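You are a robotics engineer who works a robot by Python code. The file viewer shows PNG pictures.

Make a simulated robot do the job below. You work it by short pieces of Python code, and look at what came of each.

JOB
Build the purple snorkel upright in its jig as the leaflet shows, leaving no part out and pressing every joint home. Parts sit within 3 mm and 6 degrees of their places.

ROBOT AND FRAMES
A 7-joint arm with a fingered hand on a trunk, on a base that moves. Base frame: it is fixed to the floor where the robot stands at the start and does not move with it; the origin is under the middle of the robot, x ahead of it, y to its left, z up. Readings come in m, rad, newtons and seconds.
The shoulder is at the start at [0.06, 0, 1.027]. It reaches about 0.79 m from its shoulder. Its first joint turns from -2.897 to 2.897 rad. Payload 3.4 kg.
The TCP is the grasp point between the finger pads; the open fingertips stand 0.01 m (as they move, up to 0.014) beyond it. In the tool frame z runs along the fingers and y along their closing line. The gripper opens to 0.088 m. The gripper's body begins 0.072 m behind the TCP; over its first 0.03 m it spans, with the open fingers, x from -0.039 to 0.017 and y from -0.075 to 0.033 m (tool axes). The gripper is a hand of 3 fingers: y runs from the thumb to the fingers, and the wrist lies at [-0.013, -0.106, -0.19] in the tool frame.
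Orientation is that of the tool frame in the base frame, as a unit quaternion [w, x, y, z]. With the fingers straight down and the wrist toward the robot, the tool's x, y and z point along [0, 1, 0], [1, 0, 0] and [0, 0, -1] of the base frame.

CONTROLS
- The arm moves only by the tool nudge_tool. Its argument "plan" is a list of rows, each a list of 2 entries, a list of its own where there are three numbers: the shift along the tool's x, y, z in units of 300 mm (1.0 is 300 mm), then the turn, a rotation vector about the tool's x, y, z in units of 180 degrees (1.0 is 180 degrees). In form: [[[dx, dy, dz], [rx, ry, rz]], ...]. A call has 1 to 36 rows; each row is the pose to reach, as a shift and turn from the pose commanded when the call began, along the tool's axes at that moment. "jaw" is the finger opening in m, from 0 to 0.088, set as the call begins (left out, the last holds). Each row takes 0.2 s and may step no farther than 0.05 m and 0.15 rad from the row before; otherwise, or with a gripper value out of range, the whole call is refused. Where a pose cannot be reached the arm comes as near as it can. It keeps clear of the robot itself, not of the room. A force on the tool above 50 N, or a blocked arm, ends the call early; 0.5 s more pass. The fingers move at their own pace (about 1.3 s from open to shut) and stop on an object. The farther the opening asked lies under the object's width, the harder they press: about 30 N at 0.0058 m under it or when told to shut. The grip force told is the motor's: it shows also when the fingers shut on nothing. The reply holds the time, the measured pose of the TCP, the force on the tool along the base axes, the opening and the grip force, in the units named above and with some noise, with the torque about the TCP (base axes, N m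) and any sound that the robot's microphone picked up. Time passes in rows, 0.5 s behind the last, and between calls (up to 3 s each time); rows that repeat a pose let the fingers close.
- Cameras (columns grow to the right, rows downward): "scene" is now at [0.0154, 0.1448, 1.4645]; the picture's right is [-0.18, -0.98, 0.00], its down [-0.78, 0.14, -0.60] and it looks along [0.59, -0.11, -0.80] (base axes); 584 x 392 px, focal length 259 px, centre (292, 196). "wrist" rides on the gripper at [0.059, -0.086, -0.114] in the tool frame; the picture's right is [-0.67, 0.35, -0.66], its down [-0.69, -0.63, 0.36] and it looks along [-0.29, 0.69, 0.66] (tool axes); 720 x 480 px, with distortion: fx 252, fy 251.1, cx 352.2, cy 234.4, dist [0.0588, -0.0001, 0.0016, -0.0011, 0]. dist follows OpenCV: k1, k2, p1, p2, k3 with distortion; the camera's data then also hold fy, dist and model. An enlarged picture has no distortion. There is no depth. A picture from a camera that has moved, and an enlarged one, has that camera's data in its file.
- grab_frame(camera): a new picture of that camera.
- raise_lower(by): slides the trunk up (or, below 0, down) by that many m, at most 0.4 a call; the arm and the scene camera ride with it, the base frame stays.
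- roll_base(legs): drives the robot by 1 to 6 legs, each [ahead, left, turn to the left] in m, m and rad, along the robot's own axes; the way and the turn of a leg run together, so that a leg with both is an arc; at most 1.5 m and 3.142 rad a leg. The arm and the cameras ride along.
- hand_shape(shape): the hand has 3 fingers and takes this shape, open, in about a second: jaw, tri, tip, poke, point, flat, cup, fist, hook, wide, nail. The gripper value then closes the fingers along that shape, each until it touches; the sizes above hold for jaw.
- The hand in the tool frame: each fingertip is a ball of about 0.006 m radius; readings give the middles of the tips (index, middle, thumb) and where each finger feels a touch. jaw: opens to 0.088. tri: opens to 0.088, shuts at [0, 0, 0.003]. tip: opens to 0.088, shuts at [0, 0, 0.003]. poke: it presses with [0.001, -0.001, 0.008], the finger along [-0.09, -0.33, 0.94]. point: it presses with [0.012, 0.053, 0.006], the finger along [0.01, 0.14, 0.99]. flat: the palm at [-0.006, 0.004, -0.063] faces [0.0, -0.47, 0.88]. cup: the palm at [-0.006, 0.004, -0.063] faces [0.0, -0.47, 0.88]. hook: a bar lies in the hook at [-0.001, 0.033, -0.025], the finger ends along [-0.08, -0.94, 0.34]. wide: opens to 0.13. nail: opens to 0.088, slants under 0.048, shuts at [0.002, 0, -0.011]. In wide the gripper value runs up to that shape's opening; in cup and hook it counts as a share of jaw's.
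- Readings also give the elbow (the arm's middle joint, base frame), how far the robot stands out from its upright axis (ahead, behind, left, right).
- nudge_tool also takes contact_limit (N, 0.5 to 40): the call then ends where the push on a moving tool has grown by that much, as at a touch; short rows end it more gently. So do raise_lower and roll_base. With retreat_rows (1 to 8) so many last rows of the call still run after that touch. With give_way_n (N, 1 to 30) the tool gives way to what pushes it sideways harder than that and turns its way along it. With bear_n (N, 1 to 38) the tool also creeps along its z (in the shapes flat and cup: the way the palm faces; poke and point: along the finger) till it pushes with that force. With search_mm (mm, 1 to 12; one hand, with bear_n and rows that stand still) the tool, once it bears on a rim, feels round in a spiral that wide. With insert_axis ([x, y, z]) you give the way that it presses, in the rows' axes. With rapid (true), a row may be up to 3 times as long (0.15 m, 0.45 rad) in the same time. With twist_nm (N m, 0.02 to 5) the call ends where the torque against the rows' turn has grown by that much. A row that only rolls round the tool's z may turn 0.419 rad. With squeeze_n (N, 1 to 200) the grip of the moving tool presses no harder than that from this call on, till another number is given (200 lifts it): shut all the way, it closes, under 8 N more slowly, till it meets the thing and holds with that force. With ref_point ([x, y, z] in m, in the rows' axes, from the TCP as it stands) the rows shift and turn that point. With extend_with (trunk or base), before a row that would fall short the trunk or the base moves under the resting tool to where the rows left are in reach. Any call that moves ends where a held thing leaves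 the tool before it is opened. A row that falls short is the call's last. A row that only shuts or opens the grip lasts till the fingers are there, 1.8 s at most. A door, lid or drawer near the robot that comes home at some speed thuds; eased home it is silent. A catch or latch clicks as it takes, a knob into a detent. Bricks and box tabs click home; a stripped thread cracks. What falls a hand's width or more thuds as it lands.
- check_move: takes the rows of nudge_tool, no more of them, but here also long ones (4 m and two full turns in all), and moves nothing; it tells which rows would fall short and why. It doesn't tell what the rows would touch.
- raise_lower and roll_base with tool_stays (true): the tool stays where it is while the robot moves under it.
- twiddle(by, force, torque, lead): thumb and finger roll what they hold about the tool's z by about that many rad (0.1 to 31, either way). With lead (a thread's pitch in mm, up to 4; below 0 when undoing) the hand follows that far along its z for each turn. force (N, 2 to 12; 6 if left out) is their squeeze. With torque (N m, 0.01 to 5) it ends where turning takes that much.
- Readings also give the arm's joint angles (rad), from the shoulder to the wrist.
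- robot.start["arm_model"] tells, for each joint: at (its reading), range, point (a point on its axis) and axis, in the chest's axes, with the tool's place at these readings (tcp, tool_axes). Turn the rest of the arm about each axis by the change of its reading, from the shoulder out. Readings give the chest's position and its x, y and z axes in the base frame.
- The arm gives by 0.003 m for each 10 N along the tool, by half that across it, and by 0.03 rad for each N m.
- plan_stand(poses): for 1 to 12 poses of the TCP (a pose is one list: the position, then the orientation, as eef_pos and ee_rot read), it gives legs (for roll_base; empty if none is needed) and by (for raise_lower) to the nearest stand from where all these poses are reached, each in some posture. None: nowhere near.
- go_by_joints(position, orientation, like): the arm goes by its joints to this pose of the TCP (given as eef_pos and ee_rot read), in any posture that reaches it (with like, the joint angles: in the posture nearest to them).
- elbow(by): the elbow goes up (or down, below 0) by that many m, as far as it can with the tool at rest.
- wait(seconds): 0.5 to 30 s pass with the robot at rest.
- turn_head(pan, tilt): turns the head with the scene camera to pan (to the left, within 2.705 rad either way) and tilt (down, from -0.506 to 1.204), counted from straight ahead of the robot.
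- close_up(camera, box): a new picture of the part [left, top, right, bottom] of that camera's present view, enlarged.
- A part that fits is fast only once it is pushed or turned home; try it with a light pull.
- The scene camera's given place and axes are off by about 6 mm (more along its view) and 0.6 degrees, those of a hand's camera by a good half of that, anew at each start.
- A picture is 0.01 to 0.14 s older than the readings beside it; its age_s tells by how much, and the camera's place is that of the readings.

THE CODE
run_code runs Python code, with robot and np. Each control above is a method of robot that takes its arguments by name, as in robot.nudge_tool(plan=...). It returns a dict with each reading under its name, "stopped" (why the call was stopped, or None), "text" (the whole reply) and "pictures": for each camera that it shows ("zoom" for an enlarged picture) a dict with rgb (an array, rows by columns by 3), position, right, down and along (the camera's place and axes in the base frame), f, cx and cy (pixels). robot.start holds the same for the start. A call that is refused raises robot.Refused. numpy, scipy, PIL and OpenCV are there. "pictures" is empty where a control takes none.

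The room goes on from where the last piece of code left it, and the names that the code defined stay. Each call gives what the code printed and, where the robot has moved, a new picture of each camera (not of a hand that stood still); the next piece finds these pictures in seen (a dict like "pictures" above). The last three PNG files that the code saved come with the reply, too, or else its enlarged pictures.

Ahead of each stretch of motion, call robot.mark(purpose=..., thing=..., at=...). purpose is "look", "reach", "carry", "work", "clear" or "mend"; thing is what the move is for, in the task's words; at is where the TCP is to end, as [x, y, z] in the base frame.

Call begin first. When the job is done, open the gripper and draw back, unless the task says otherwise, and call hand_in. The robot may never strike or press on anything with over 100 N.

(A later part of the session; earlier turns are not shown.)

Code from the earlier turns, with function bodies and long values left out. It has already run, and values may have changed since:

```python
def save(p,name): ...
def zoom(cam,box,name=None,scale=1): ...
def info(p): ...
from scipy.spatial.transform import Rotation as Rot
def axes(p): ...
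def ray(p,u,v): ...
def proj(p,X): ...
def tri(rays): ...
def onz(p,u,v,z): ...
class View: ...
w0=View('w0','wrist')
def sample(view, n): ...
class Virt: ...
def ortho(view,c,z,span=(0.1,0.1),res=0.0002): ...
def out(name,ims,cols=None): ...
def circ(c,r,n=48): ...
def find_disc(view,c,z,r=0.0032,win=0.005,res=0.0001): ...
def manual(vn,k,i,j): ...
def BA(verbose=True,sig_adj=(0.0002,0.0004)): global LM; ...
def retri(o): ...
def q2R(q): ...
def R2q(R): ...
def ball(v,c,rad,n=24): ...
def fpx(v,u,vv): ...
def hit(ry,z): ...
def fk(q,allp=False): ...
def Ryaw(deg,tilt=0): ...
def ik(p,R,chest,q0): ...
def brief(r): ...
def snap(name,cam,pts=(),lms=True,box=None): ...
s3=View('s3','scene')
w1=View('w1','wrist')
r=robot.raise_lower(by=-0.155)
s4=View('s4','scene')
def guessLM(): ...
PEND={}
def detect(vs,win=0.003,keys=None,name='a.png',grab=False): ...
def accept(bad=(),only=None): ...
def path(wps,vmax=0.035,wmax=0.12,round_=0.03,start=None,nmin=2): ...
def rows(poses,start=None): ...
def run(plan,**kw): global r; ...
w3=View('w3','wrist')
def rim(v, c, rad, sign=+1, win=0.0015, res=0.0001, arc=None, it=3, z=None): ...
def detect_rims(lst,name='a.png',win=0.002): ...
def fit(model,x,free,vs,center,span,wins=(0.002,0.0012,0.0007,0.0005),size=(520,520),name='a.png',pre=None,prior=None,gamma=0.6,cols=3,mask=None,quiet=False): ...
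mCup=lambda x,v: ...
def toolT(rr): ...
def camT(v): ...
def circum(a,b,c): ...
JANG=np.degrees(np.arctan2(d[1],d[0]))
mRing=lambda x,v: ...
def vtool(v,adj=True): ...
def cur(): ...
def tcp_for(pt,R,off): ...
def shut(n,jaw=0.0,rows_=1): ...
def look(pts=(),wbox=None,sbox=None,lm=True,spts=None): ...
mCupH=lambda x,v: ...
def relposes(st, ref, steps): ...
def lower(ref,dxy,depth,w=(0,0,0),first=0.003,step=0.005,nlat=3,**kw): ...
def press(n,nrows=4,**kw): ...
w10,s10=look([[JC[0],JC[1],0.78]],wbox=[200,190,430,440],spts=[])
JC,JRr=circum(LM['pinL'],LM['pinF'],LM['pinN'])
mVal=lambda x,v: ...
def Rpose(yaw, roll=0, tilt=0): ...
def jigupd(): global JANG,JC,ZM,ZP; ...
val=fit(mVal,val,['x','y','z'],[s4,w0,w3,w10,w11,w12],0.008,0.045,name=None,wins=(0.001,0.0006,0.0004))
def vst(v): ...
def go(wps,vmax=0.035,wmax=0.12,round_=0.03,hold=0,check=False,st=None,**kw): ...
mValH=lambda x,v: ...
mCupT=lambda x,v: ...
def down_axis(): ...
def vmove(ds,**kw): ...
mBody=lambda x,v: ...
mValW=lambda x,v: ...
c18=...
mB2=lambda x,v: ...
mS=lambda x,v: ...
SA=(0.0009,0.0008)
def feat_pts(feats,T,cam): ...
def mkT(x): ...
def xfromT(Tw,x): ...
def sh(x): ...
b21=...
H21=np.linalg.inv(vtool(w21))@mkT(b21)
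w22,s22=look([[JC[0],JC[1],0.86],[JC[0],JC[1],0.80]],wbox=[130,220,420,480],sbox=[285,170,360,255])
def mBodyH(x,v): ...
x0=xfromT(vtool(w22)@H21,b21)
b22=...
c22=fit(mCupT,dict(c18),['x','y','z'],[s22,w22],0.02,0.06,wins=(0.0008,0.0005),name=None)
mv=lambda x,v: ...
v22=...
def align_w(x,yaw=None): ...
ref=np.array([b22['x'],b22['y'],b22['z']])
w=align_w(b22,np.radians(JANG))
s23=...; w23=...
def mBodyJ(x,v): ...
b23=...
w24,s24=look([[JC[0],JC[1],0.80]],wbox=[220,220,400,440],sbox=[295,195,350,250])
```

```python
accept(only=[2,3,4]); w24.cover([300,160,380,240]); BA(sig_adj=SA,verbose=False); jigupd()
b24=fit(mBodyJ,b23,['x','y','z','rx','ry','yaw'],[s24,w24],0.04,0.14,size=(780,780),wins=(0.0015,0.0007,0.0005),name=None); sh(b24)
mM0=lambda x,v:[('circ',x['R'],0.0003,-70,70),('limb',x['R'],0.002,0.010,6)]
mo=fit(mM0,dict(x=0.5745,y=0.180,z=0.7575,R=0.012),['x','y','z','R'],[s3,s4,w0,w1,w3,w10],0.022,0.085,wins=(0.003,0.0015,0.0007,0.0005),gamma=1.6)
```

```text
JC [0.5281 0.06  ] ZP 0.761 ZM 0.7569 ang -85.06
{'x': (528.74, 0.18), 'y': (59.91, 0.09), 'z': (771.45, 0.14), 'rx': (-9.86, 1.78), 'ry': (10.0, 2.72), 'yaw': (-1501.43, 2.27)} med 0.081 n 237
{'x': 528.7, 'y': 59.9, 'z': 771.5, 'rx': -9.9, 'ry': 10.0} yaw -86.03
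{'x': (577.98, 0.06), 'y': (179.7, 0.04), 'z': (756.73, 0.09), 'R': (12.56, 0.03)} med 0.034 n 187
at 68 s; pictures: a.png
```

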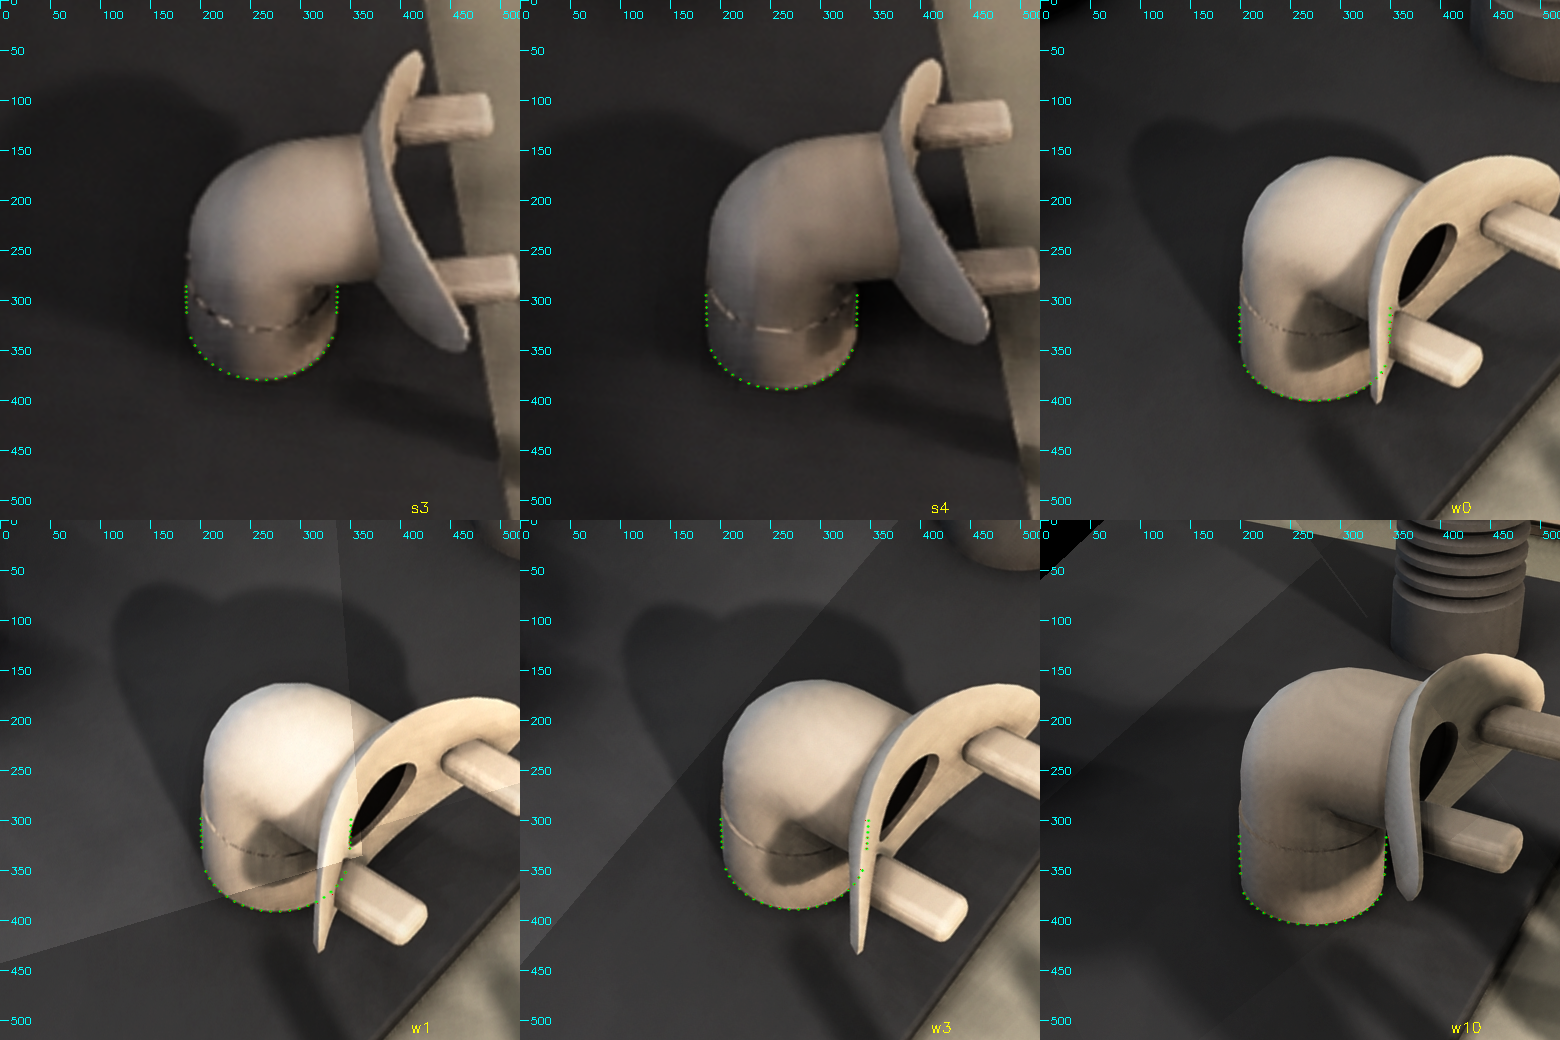

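```python
def sweep(Cs,Ts,rad,camloc,sides=(1,-1)):
    Cs=np.array(Cs);Ts=np.array(Ts,float); d=Cs-camloc; d/=np.linalg.norm(d,axis=1)[:,None]; n=np.cross(Ts,d); n/=np.linalg.norm(n,axis=1)[:,None]
    return [('pts',Cs+s*rad*n,Ts) for s in sides]
def elbow_line(x):
    a=np.linspace(0,np.pi/2,12); rho=x['rho']; z0=x['zc']-rho
    Cs=np.c_[rho*(1-np.cos(a)),0*a,z0+rho*np.sin(a)]; Ts=np.c_[np.sin(a),0*a,np.cos(a)]
    return Cs,Ts
def mMouth(x,v,sel='beft'):
    cam=(np.linalg.inv(mkT(x))@np.r_[v.pose()[0],1])[:3]; m=[]
    if 'b' in sel: m+=[('circ',x['R'],0.0003,-70,70),('limb',x['R'],0.002,0.012,6,(-1,)),('circ',x['R'],x['hc'],-60,30)]
    if 'e' in sel:
        Cs,Ts=elbow_line(x); m+=sweep(Cs,Ts,x['rt'],cam,(-1,))
    if 't' in sel:
        for s in (1,-1):
            xs=np.linspace(x['Lt']-0.010,x['Lt']-0.003,6); m+=sweep(np.c_[xs,0*xs+s*x['yt'],0*xs+x['zc']],np.tile([1,0,0],(6,1)),x['rb'],cam)
    if 'f' in sel:
        th=np.radians(np.r_[np.linspace(-10,35,6),np.linspace(145,200,8)]); y=x['a']*np.cos(th); P=np.c_[x['L']+x['k']*y*y/x['a']**2,y,x['zc']+x['b']*np.sin(th)]
        dy=-x['a']*np.sin(th); Tn=np.c_[2*x['k']*y*dy/x['a']**2,dy,x['b']*np.cos(th)]; m+=[('pts',P,Tn/np.linalg.norm(Tn,axis=1)[:,None])]
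    return m
vs=[s3,s4,w0,w1,w3,w10]; F=[Virt(v,[0.5745,0.180,0.7795],0.085,(520,520)) for v in vs]
mo.update(yaw=np.radians(-85),hc=0.0145,rho=0.014,zc=0.032,rt=0.012,Lt=0.041,yt=0.016,rb=0.0035,L=0.021,k=0.01,a=0.028,b=0.015)
ims=[]
for v in vs:
    vt=Virt(v,(mkT(mo)@[0.012,0,0.025,1])[:3],0.09,(520,520)); ims.append(vt.show([feat_pts(mMouth(mo,v),mkT(mo),v.pose()[0])[0]],gamma=1.6,grid=50))
out('a.png',ims,3)
```

```text
at 68 s; pictures: a.png
```

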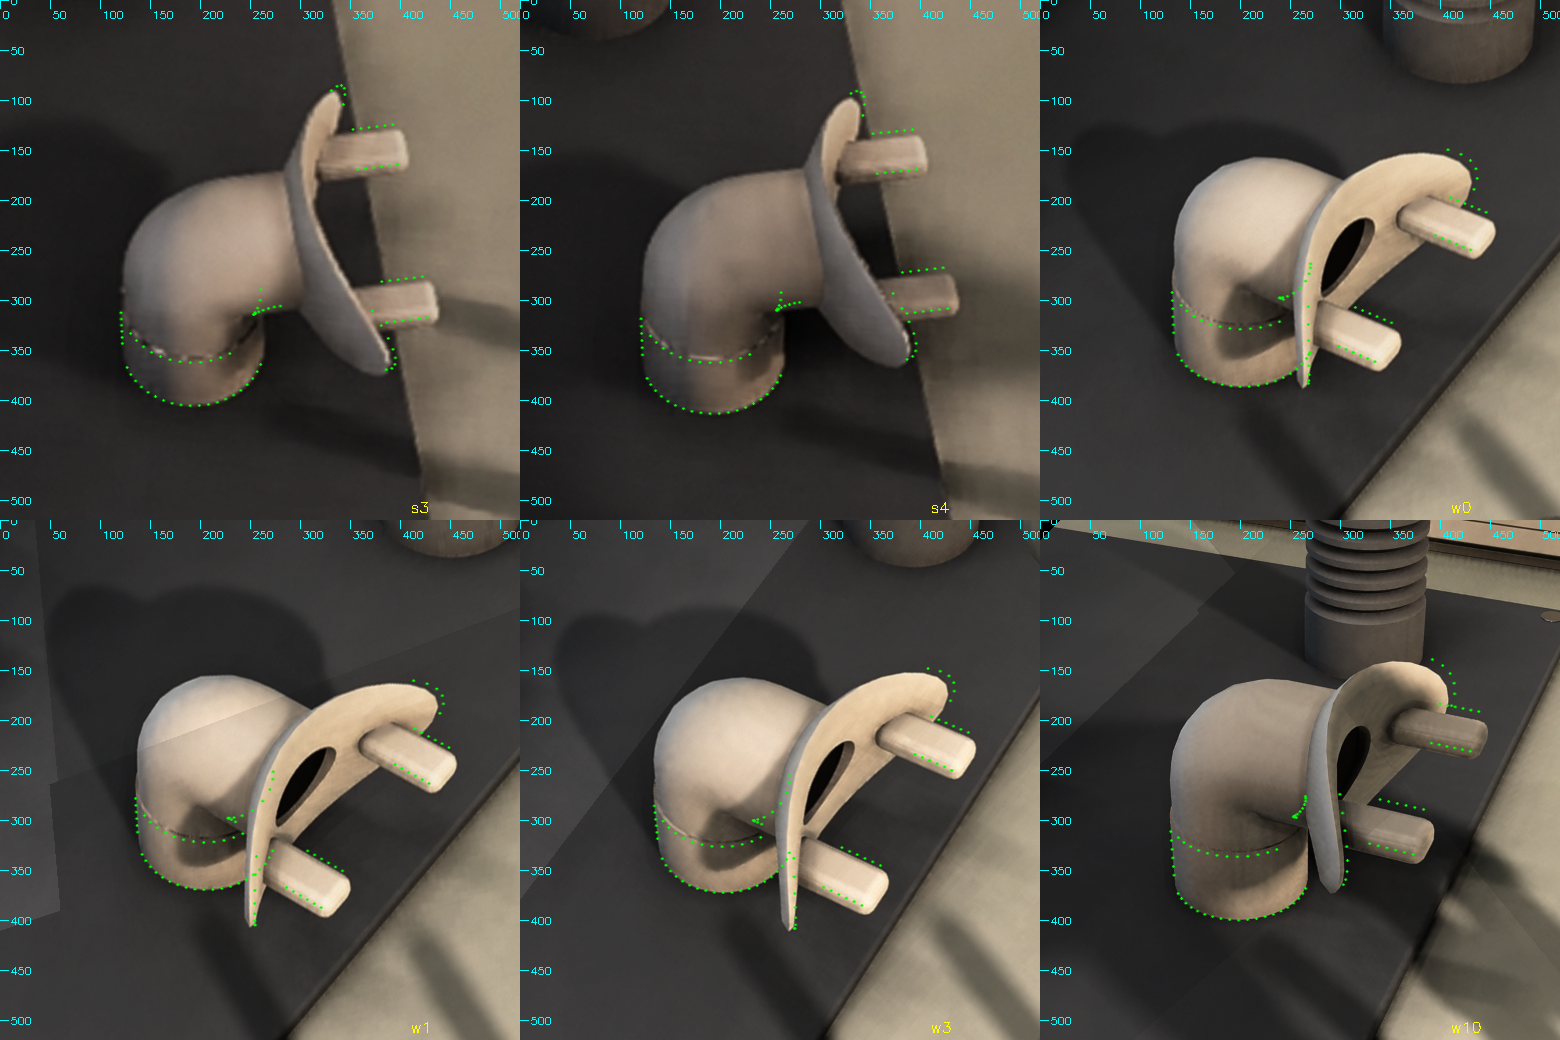

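```python
def mMouth(x,v,sel='beft'):
    cam=(np.linalg.inv(mkT(x))@np.r_[v.pose()[0],1])[:3]; m=[]
    if 'b' in sel: m+=[('circ',x['R'],0.0003,-70,70),('limb',x['R'],0.002,0.012,6,(-1,)),('circ',x['R'],x['hc'],-60,30)]
    if 'e' in sel:
        Cs,Ts=elbow_line(x); m+=sweep(Cs,Ts,x['rt'],cam,(1,))
    if 't' in sel:
        for s in (1,-1):
            xs=np.linspace(x['Lt']-0.010,x['Lt']-0.003,6); m+=sweep(np.c_[xs,0*xs+s*x['yt'],0*xs+x['zt']],np.tile([1,0,0],(6,1)),x['rb'],cam)
    if 'f' in sel:
        th=np.radians(np.linspace(-10,60,10)); y=x['a']*np.cos(th); P=np.c_[x['L']+x['k']*y*y/x['a']**2,y,x['zt']+x['b']*np.sin(th)]
        dy=-x['a']*np.sin(th); Tn=np.c_[2*x['k']*y*dy/x['a']**2,dy,x['b']*np.cos(th)]; m+=[('pts',P,Tn/np.linalg.norm(Tn,axis=1)[:,None])]
    return m
mo.update(zt=0.0303,zc=0.0303,hc=0.0155,L=0.0205,k=0.009)
mo=fit(mMouth,mo,['x','y','z','yaw','hc','rho','zc','rt','yt','rb','zt','L','k','a','b'],vs,0.025,0.11,wins=(0.0012,0.0008,0.0005),gamma=1.6); sh(mo)
```

```text
{'x': (578.0, 0.05), 'y': (179.71, 0.03), 'z': (756.71, 0.08), 'yaw': (-1488.15, 4.96), 'hc': (15.22, 0.06), 'rho': (8.18, 0.24), 'zc': (30.19, 0.14), 'rt': (12.05, 0.07), 'yt': (15.97, 0.04), 'rb': (3.73, 0.03), 'zt': (30.38, 0.21), 'L': (18.9, 0.27), 'k': (10.97, 0.27), 'a': (28.03, 0.12), 'b': (14.78, 0.27)} med 0.048 n 500
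{'x': 578.0, 'y': 179.7, 'z': 756.7, 'rx': 0.0, 'ry': 0.0} yaw -85.26
at 68 s; pictures: a.png
```

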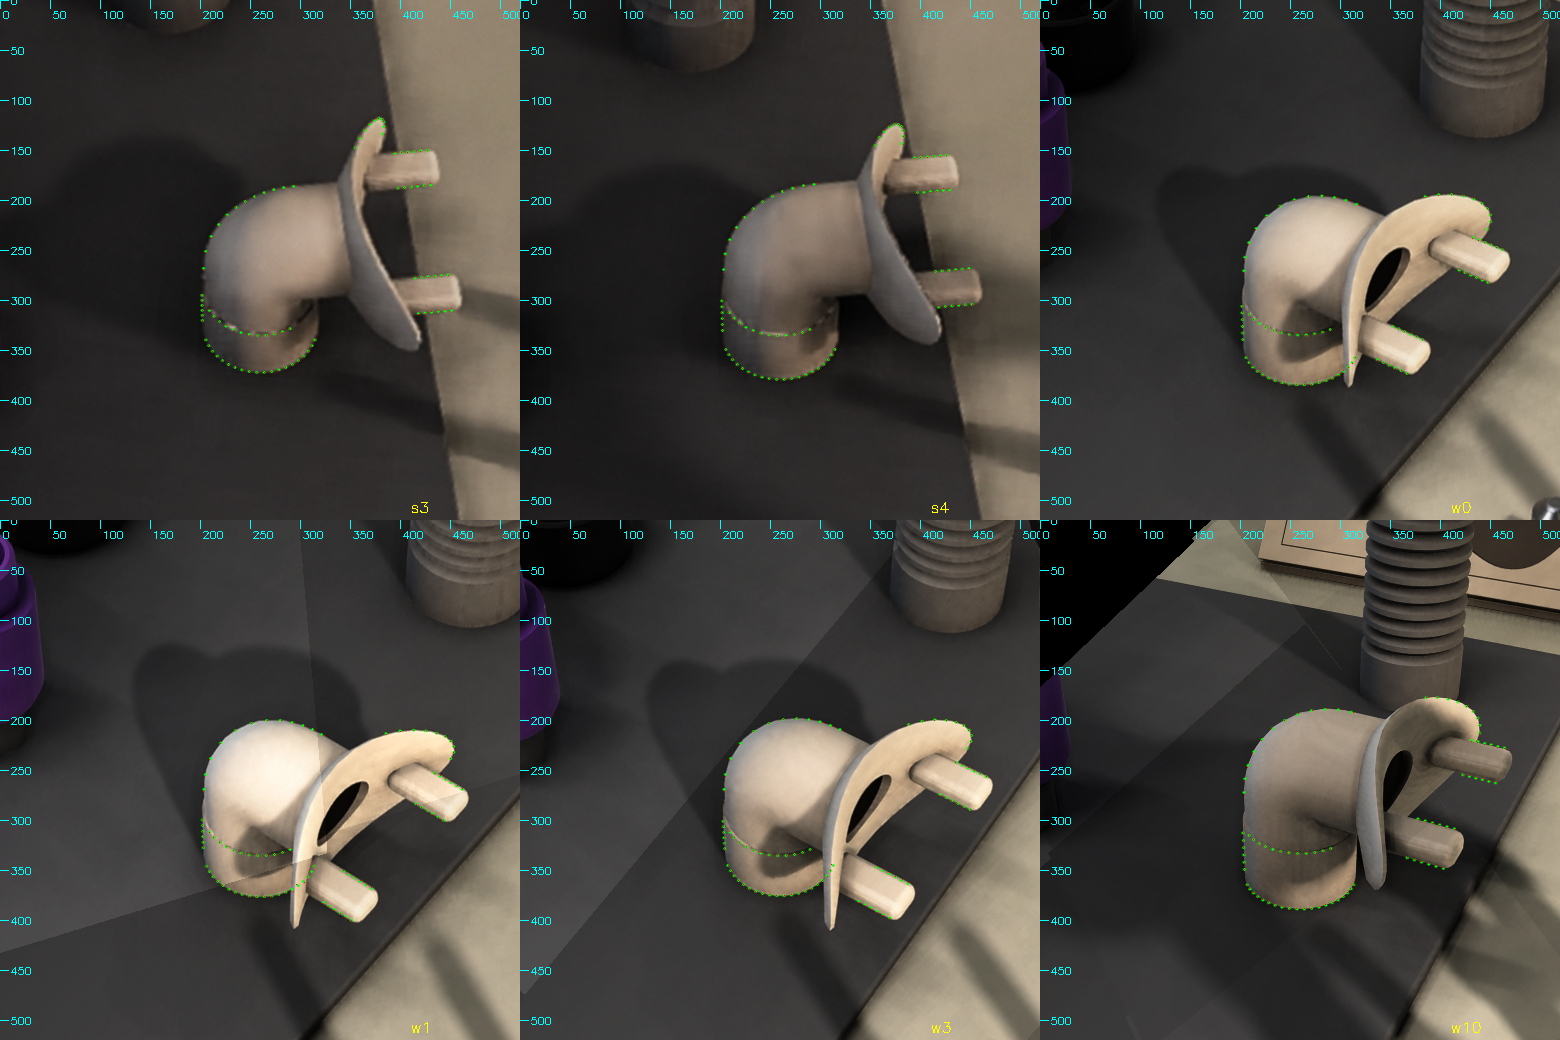

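```python
robot.mark(purpose="clear",thing="purple body (step 4)",at=(cur()[0]+[0,0,0.035]).tolist())
vmove([0.004,0.007])
Rm=Ryaw(32); gm=np.array([mo['x'],mo['y'],mo['z']+0.0135]); offm=[-0.0016,-0.0005,0.003]; pm=tcp_for(gm,Rm,offm); print(pm)
if r['ft_force'][2]<6:
    robot.mark(purpose="reach",thing="white mouthpiece (step 5)",at=pm.tolist())
    p,R=cur()
    go([(p+[0,0,0.002],R),(np.r_[p[:2],0.87],R),(pm+[0,0,0.085],Rm),(pm+[0,0,0.045],Rm)],vmax=0.022,round_=0.018,jaw=0.042)
    print(r['fingertips'])
    w25,s25=look([gm+[0,0,0.01]],wbox=[230,220,420,440],spts=[[JC[0],JC[1]-0.02,0.82]])
    detect([w25],keys=['j','l','pin','s'],name='b.png',grab=True,win=0.003)
    out('a.png',[Virt(s25,[JC[0],JC[1]-0.015,0.80],0.12,(780,780)).show(gamma=0.7,grid=50),Virt(w25,gm+[0,0,0.025],0.12,(780,780)).show(gamma=0.9,grid=50)])
```

```text
t=69.2 | stopped=None | eef_pos=[0.5268, 0.0628, 0.8338] | ee_rot=[0.02, 0.302, 0.953, -0.007] | ft_force=[-1.3, 0.6, 8.1] | moment=[-0.01, -0.02, -0.02] | gripper_width=0.0134 | grasp_force=18.1 | joint angles=[-0.005, -0.033, -0.244, 2.068, 0.73, 0.946, -1.6]
   extra {'touch': [[0.0021, 0.0068, 0.0031], [-0.0083, 0.0106, 0.0028], [-0.0021, -0.0109, 0.0018]], "joints allow a turn about the tool's z of": [4.363, -2.094]}
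   moved mm [ 0.  -0.6  3.7] tips [[0.005, 0.0089, 0.0032], [-0.0085, 0.0134, 0.0031], [-0.0011, -0.0143, 0.0023]]
[0.5776 0.1813 0.7732]
at 69 s; pictures: scene, wrist
```

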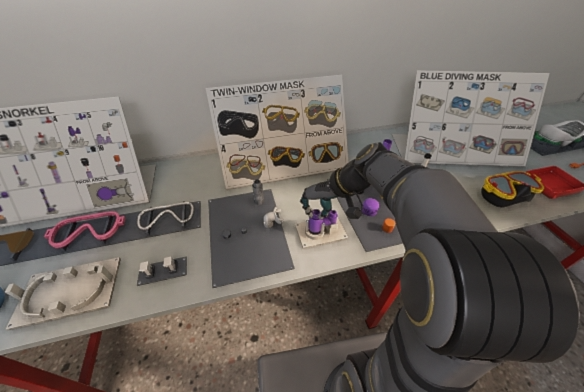

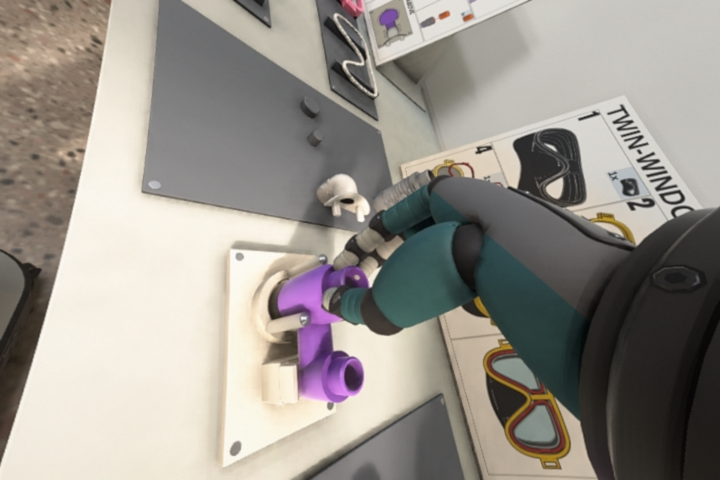

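```python
robot.mark(purpose="reach",thing="white mouthpiece (step 5)",at=pm.tolist())
p,R=cur()
go([(np.r_[p[:2],0.875],R),(pm+[0,0,0.092],Rm),(pm+[0,0,0.045],Rm)],vmax=0.022,round_=0.016,jaw=0.042)
print(r['fingertips'])
w25,s25=look([gm+[0,0,0.01]],wbox=[230,220,420,440],spts=[[JC[0],JC[1]-0.02,0.82]])
detect([w25],keys=['j','l','pin','s'],name='b.png',grab=True,win=0.003)
out('a.png',[Virt(s25,[JC[0],JC[1]-0.015,0.80],0.12,(780,780)).show(gamma=0.7,grid=50),Virt(w25,gm+[0,0,0.025],0.12,(780,780)).show(gamma=0.9,grid=50)])
```

```text
t=72.6 | stopped=None | eef_pos=[0.5785, 0.1796, 0.8153] | ee_rot=[0.0, 0.484, 0.875, 0.001] | ft_force=[-0.2, 0.2, 0.2] | moment=[-0.01, -0.05, 0.01] | gripper_width=0.0414 | grasp_force=0.1 | joint angles=[-0.168, 0.075, 0.017, 2.014, 0.492, 0.489, -0.745]
   extra {"joints allow a turn about the tool's z of": [0.0, -2.269]}
   now [0.5774 0.1807 0.814 ] err mm [-0.1 -0.7 -4.2] mrad [5.4 1.7 1.8]
[[0.0042, 0.0279, 0.0041], [-0.0096, 0.0277, 0.0032], [-0.0003, -0.0285, 0.0012]]
views w25 s25
at 73 s; pictures: scene, wrist, b.png, a.png
```

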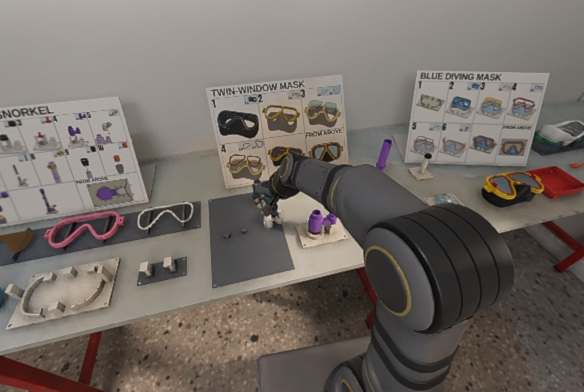

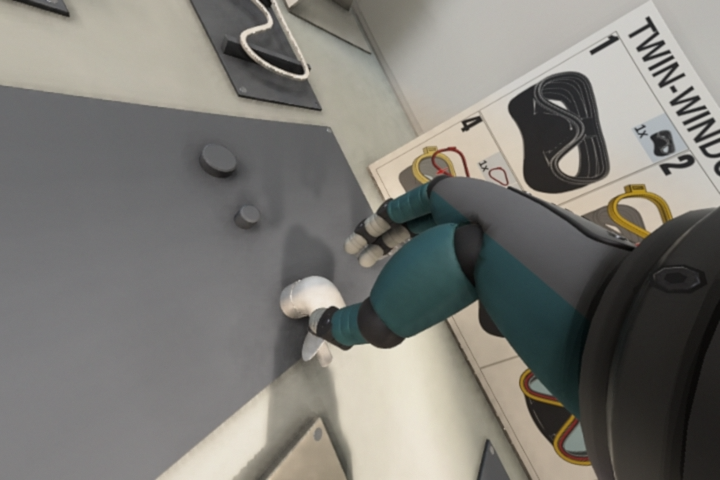

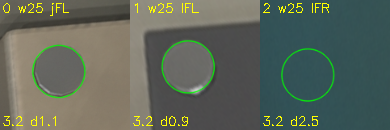

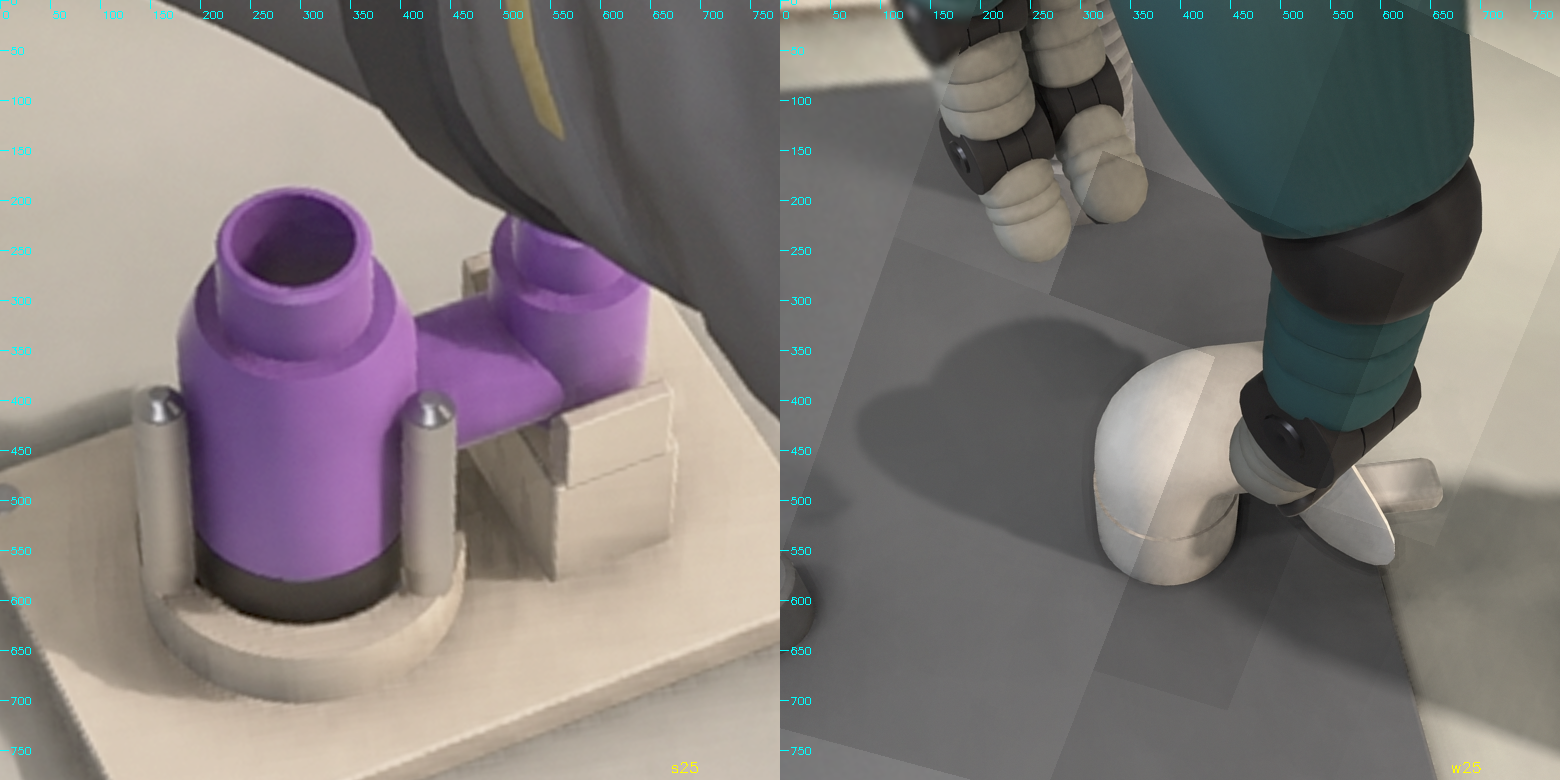

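```python
accept(only=[0,1]); detect([w25],keys=['g'],name='b.png',grab=True,win=0.002); print(PEND); accept()
BA(sig_adj=SA,verbose=False); print(w25.R0@w25.adj[:3]*1000)
m25=fit(lambda x,v:mMouth(x,v,'be'),mo,['x','y','z'],[w25,w3,w10,s4],0.025,0.11,wins=(0.0012,0.0008,0.0005),name=None)
gm=np.array([m25['x'],m25['y'],m25['z']+0.0135]); pm=tcp_for(gm,Rm,offm); print(pm)
go([(pm+[0,0,0.03],Rm),(pm,Rm)],vmax=0.008,round_=0.005,st=vst(w25),jaw=0.038,contact_limit=5)
print(r['fingertips'])
if not r['stopped']: shut(22,rows_=3)
w26,s26=look([gm+[0,0,0.01]],wbox=[250,200,420,400],spts=[gm])
detect([w26],keys=['j','l','g'],name='b.png',grab=True,win=0.003)
out('a.png',[Virt(v,gm+[0,-0.01,0.012],0.1,(780,780)).show(gamma=0.9,grid=50) for v in (s26,w26)])
```

```text
{0: ('w25', 'gNR', array([-0.4211, -0.5634]), np.float64(0.0009655995575874209), np.float64(0.0032249999999999983), np.float64(0.034998553314155564))}
[ 0.6064 -0.6364 -0.0039]
{'x': (578.03, 0.06), 'y': (179.81, 0.04), 'z': (757.03, 0.08)} med 0.032 n 197
[0.5776 0.1814 0.7735]
t=74.9 | stopped=None | eef_pos=[0.5782, 0.1822, 0.7742] | ee_rot=[0.003, 0.485, 0.875, -0.003] | ft_force=[0.2, 0.0, -0.9] | moment=[-0.01, 0.03, -0.01] | gripper_width=0.0381 | grasp_force=0.1 | joint angles=[-0.15, 0.148, 0.045, 2.068, 0.593, 0.374, -0.864]
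   extra {"joints allow a turn about the tool's z of": [0.0, -2.793]}
   now [0.5793 0.1815 0.7738] err mm [1.7 0.1 0.3] mrad [-6.8 -0.   1.2]
[[0.006, 0.0239, 0.0032], [-0.0099, 0.0251, 0.0025], [0.0001, -0.0262, 0.0025]]
t=76.8 | stopped=None | eef_pos=[0.5777, 0.1826, 0.7746] | ee_rot=[0.0, 0.484, 0.875, -0.003] | ft_force=[-3.1, 1.8, 1.9] | moment=[0.05, -0.02, 0.0] | gripper_width=0.0145 | grasp_force=15.4 | joint angles=[-0.15, 0.147, 0.047, 2.07, 0.595, 0.374, -0.864]
   extra {'mean force': [0.04, 1.08, 0.35], 'touch': [[0.0059, 0.0057, 0.004], [-0.0079, 0.0119, 0.0038], [-0.001, -0.0103, 0.002]], "joints allow a turn about the tool's z of": [0.0, -2.793]}
   tips [[0.0089, 0.005, 0.0022], [-0.0092, 0.0147, 0.0035], [0.0002, -0.0142, 0.0004]]
views w26 s26
at 77 s; pictures: scene, wrist, b.png, a.png
```

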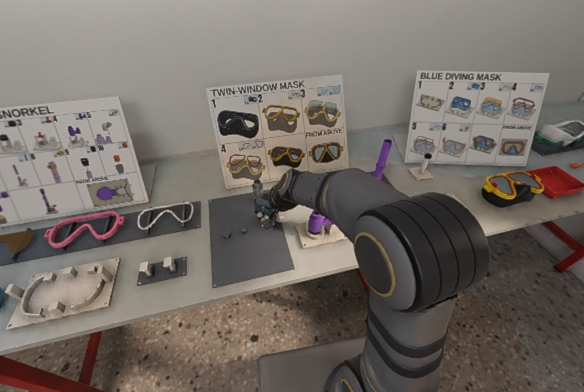

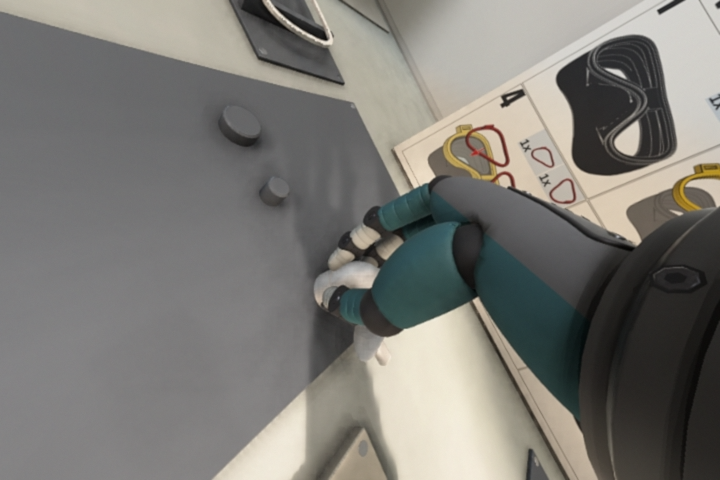

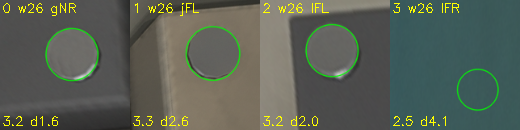

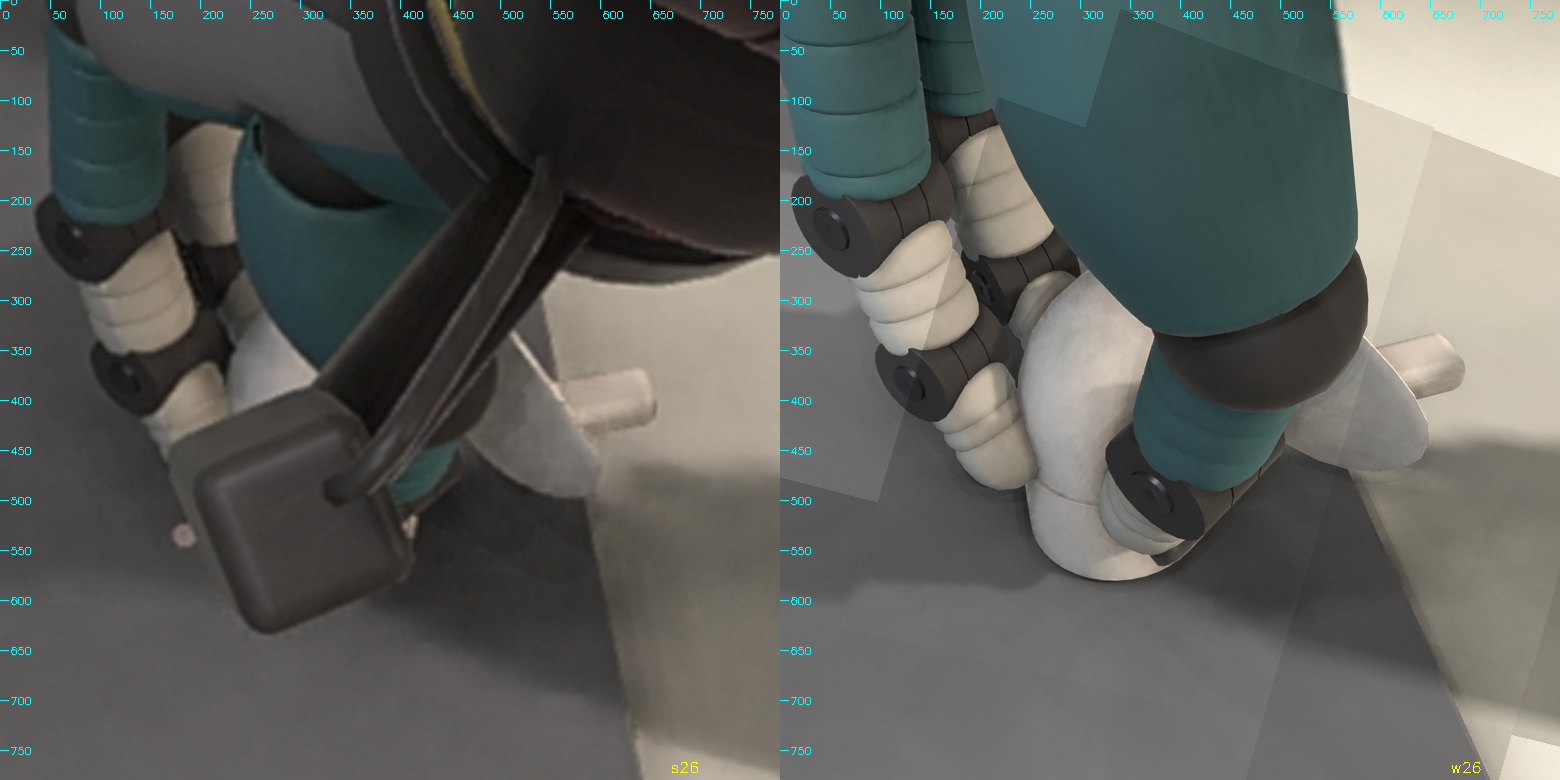

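```python
accept(only=[0,1,2]); BA(sig_adj=SA,verbose=False); print(w26.R0@w26.adj[:3]*1000)
def mMouthH(x,v):
    cam=(np.linalg.inv(mkT(x))@np.r_[v.pose()[0],1])[:3]; m=[]
    xs=np.linspace(x['Lt']-0.008,x['Lt']-0.003,5); m+=sweep(np.c_[xs,0*xs-x['yt'],0*xs+x['zt']],np.tile([1,0,0],(5,1)),x['rb'],cam)
    th=np.radians(np.linspace(150,235,10)); y=x['a']*np.cos(th); P=np.c_[x['L']+x['k']*y*y/x['a']**2,y,x['zt']+x['b']*np.sin(th)]
    dy=-x['a']*np.sin(th); Tn=np.c_[2*x['k']*y*dy/x['a']**2,dy,x['b']*np.cos(th)]; m+=[('pts',P,Tn/np.linalg.norm(Tn,axis=1)[:,None])]
    if v.cam=='wrist' or x.get('seeall'):
        m+=[('circ',x['R'],0.0003,-75,30),('limb',x['R'],0.002,0.010,5,(-1,)),('circ',x['R'],x['hc'],-65,-15)]
        Cs,Ts=elbow_line(x); m+=sweep(Cs[:8],Ts[:8],x['rt'],cam,(1,))
    return m
m26=fit(mMouthH,m25,['x','y','z','rx','ry','yaw'],[s26,w26],0.022,0.11,size=(780,780),wins=(0.002,0.0012,0.0007,0.0005),gamma=1.0); sh(m26)
H26=np.linalg.inv(vtool(w26))@mkT(m26); print(H26,H26@[0,0,0.0135,1])
```

```text
[-0.8141  1.4416 -0.6427]
{'x': (575.84, 0.48), 'y': (178.69, 0.1), 'z': (760.28, 0.64), 'rx': (2.91, 4.63), 'ry': (21.52, 8.6), 'yaw': (-1589.45, 5.63)} med 0.071 n 59
{'x': 575.8, 'y': 178.7, 'z': 760.3, 'rx': 2.9, 'ry': 21.5} yaw -91.07
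[[-0.8368 -0.5472 -0.0166 -0.0017]
 [-0.5474  0.8368  0.0125 -0.0031]
 [ 0.0071  0.0196 -0.9998  0.0137]
 [ 0.      0.      0.      1.    ]] [-0.0019 -0.0029  0.0002  1.    ]
at 77 s; pictures: a.png
```

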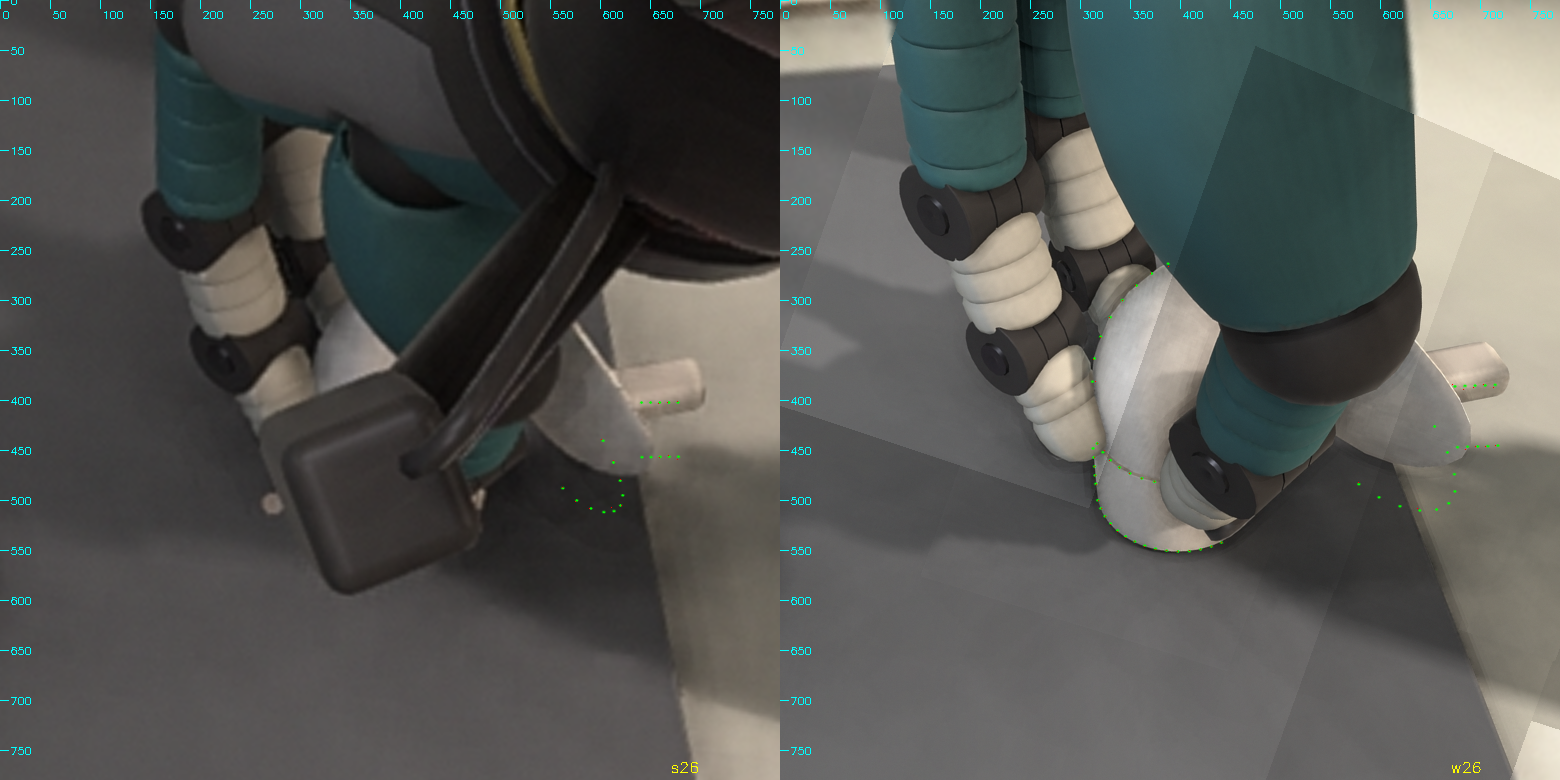

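```python
m26=fit(mMouthH,dict(m25,yaw=np.radians(-75),y=m25['y']-0.0007),['x','y','z','rx','ry','yaw'],[s26,w26],0.022,0.11,size=(780,780),wins=(0.002,0.0012,0.0007,0.0005),gamma=1.0,prior={'z':(m25['z'],0.0005)}); sh(m26)
H26=np.linalg.inv(vtool(w26))@mkT(m26); print(H26,H26@[0,0,0.0135,1])
```

```text
{'x': (577.54, 0.26), 'y': (178.69, 0.1), 'z': (757.39, 0.32), 'rx': (-1.58, 4.94), 'ry': (60.44, 10.47), 'yaw': (-1404.53, 7.58)} med 0.077 n 76
{'x': 577.5, 'y': 178.7, 'z': 757.4, 'rx': -1.6, 'ry': 60.4} yaw -80.47
[[-0.9231 -0.3831 -0.0335 -0.0026]
 [-0.3843  0.9219  0.0478 -0.0016]
 [ 0.0126  0.057  -0.9983  0.0166]
 [ 0.      0.      0.      1.    ]] [-0.003  -0.001   0.0031  1.    ]
at 77 s; pictures: a.png
```

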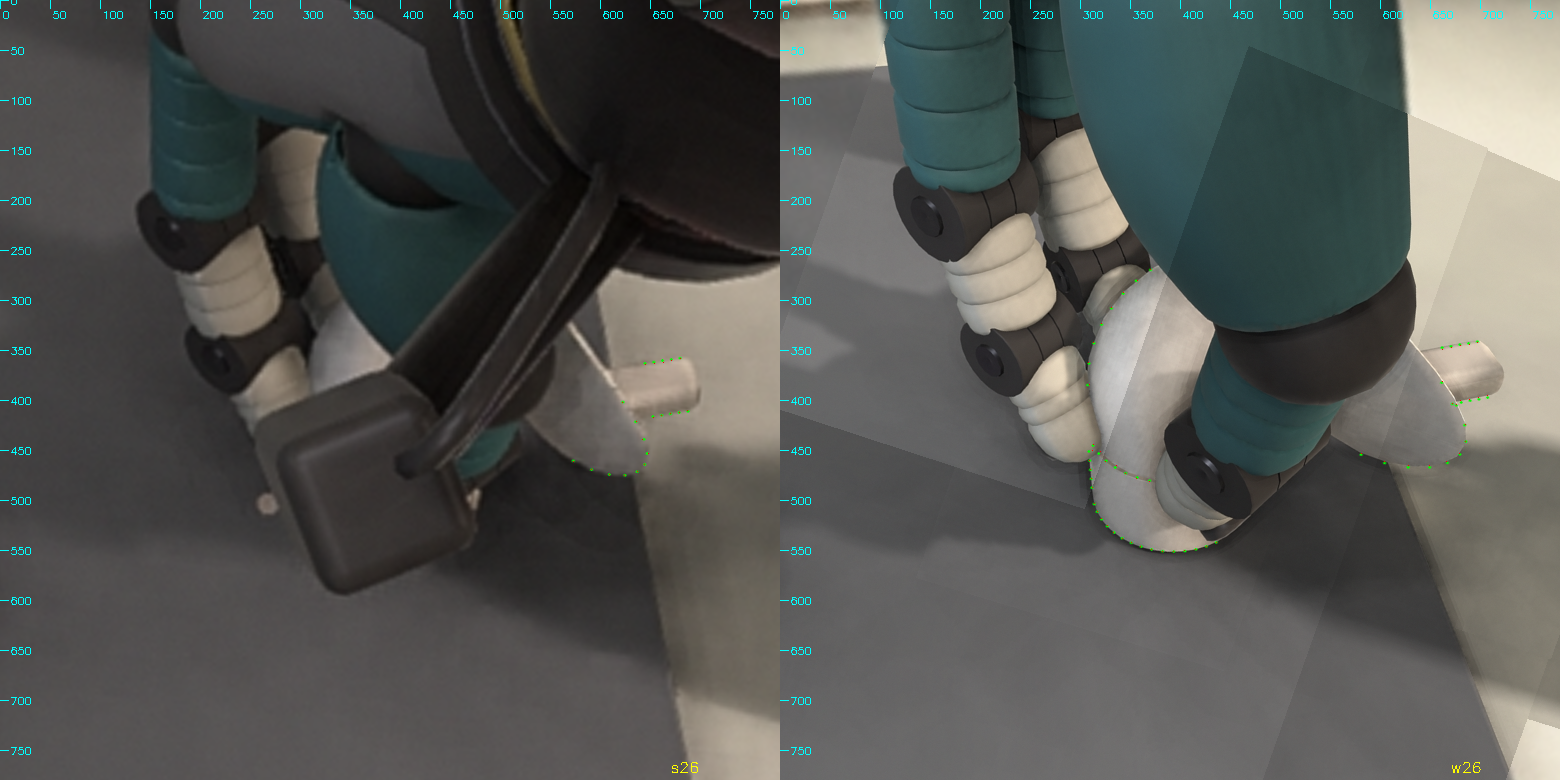

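```python
Sp=(mkT(b24)@[0.04605,0,0.0567,1])[:3]; print(Sp)
Tgoal=mkT(dict(x=Sp[0],y=Sp[1],z=Sp[2]+0.008,yaw=np.radians(JANG))); Ttool=Tgoal@np.linalg.inv(H26); pa,Ra=Ttool[:3,3],Ttool[:3,:3]
robot.mark(purpose="carry",thing="white mouthpiece (step 5) onto the small spigot",at=(pa-[0,0,0.02]).tolist())
p,R=vst(w26)
go([(p+[0,0,0.03],R),(np.r_[p[:2],0.885],R),(np.r_[pa[:2],0.885],Ra),(pa,Ra)],vmax=0.022,round_=0.018,st=(p,R))
print(r['fingertips'])
w27,s27=look([Sp+[0,0,0.02]],wbox=[160,180,420,440],sbox=[295,180,365,255])
detect([w27,s27],keys=['j','pinL','pinN','lN'],name='b.png',grab=True,win=0.003)
out('a.png',[Virt(v,Sp+[0,0,0.01],0.12,(780,780)).show(gamma=0.9,grid=50) for v in (s27,w27)])
```

```text
[0.5325 0.0145 0.8286]
t=78.1 | stopped=stopped in row 5: the held thing left the tool; the commanded pose is now the measured one | eef_pos=[0.5761, 0.1816, 0.7973] | ee_rot=[0.001, 0.484, 0.875, -0.003] | ft_force=[1.3, -0.8, -0.7] | moment=[0.0, 0.01, 0.02] | gripper_width=0.0004 | grasp_force=4.8 | joint angles=[-0.169, 0.101, 0.026, 2.044, 0.517, 0.436, -0.775]
   extra {"joints allow a turn about the tool's z of": [0.0, -2.443], 'stopped in row 5': 'the held thing left the tool; the commanded pose is now the measured one'}
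   now [0.5768 0.1815 0.7965] err mm [ 45.  163.8 -56.6] mrad [-0.9 61.3 78.8]
[[0.0051, 0.0024, 0.0034], [-0.0104, 0.0045, 0.003], [0.0001, -0.0072, 0.0025]]
views w27 s27
at 78 s; pictures: scene, wrist, b.png, a.png
```

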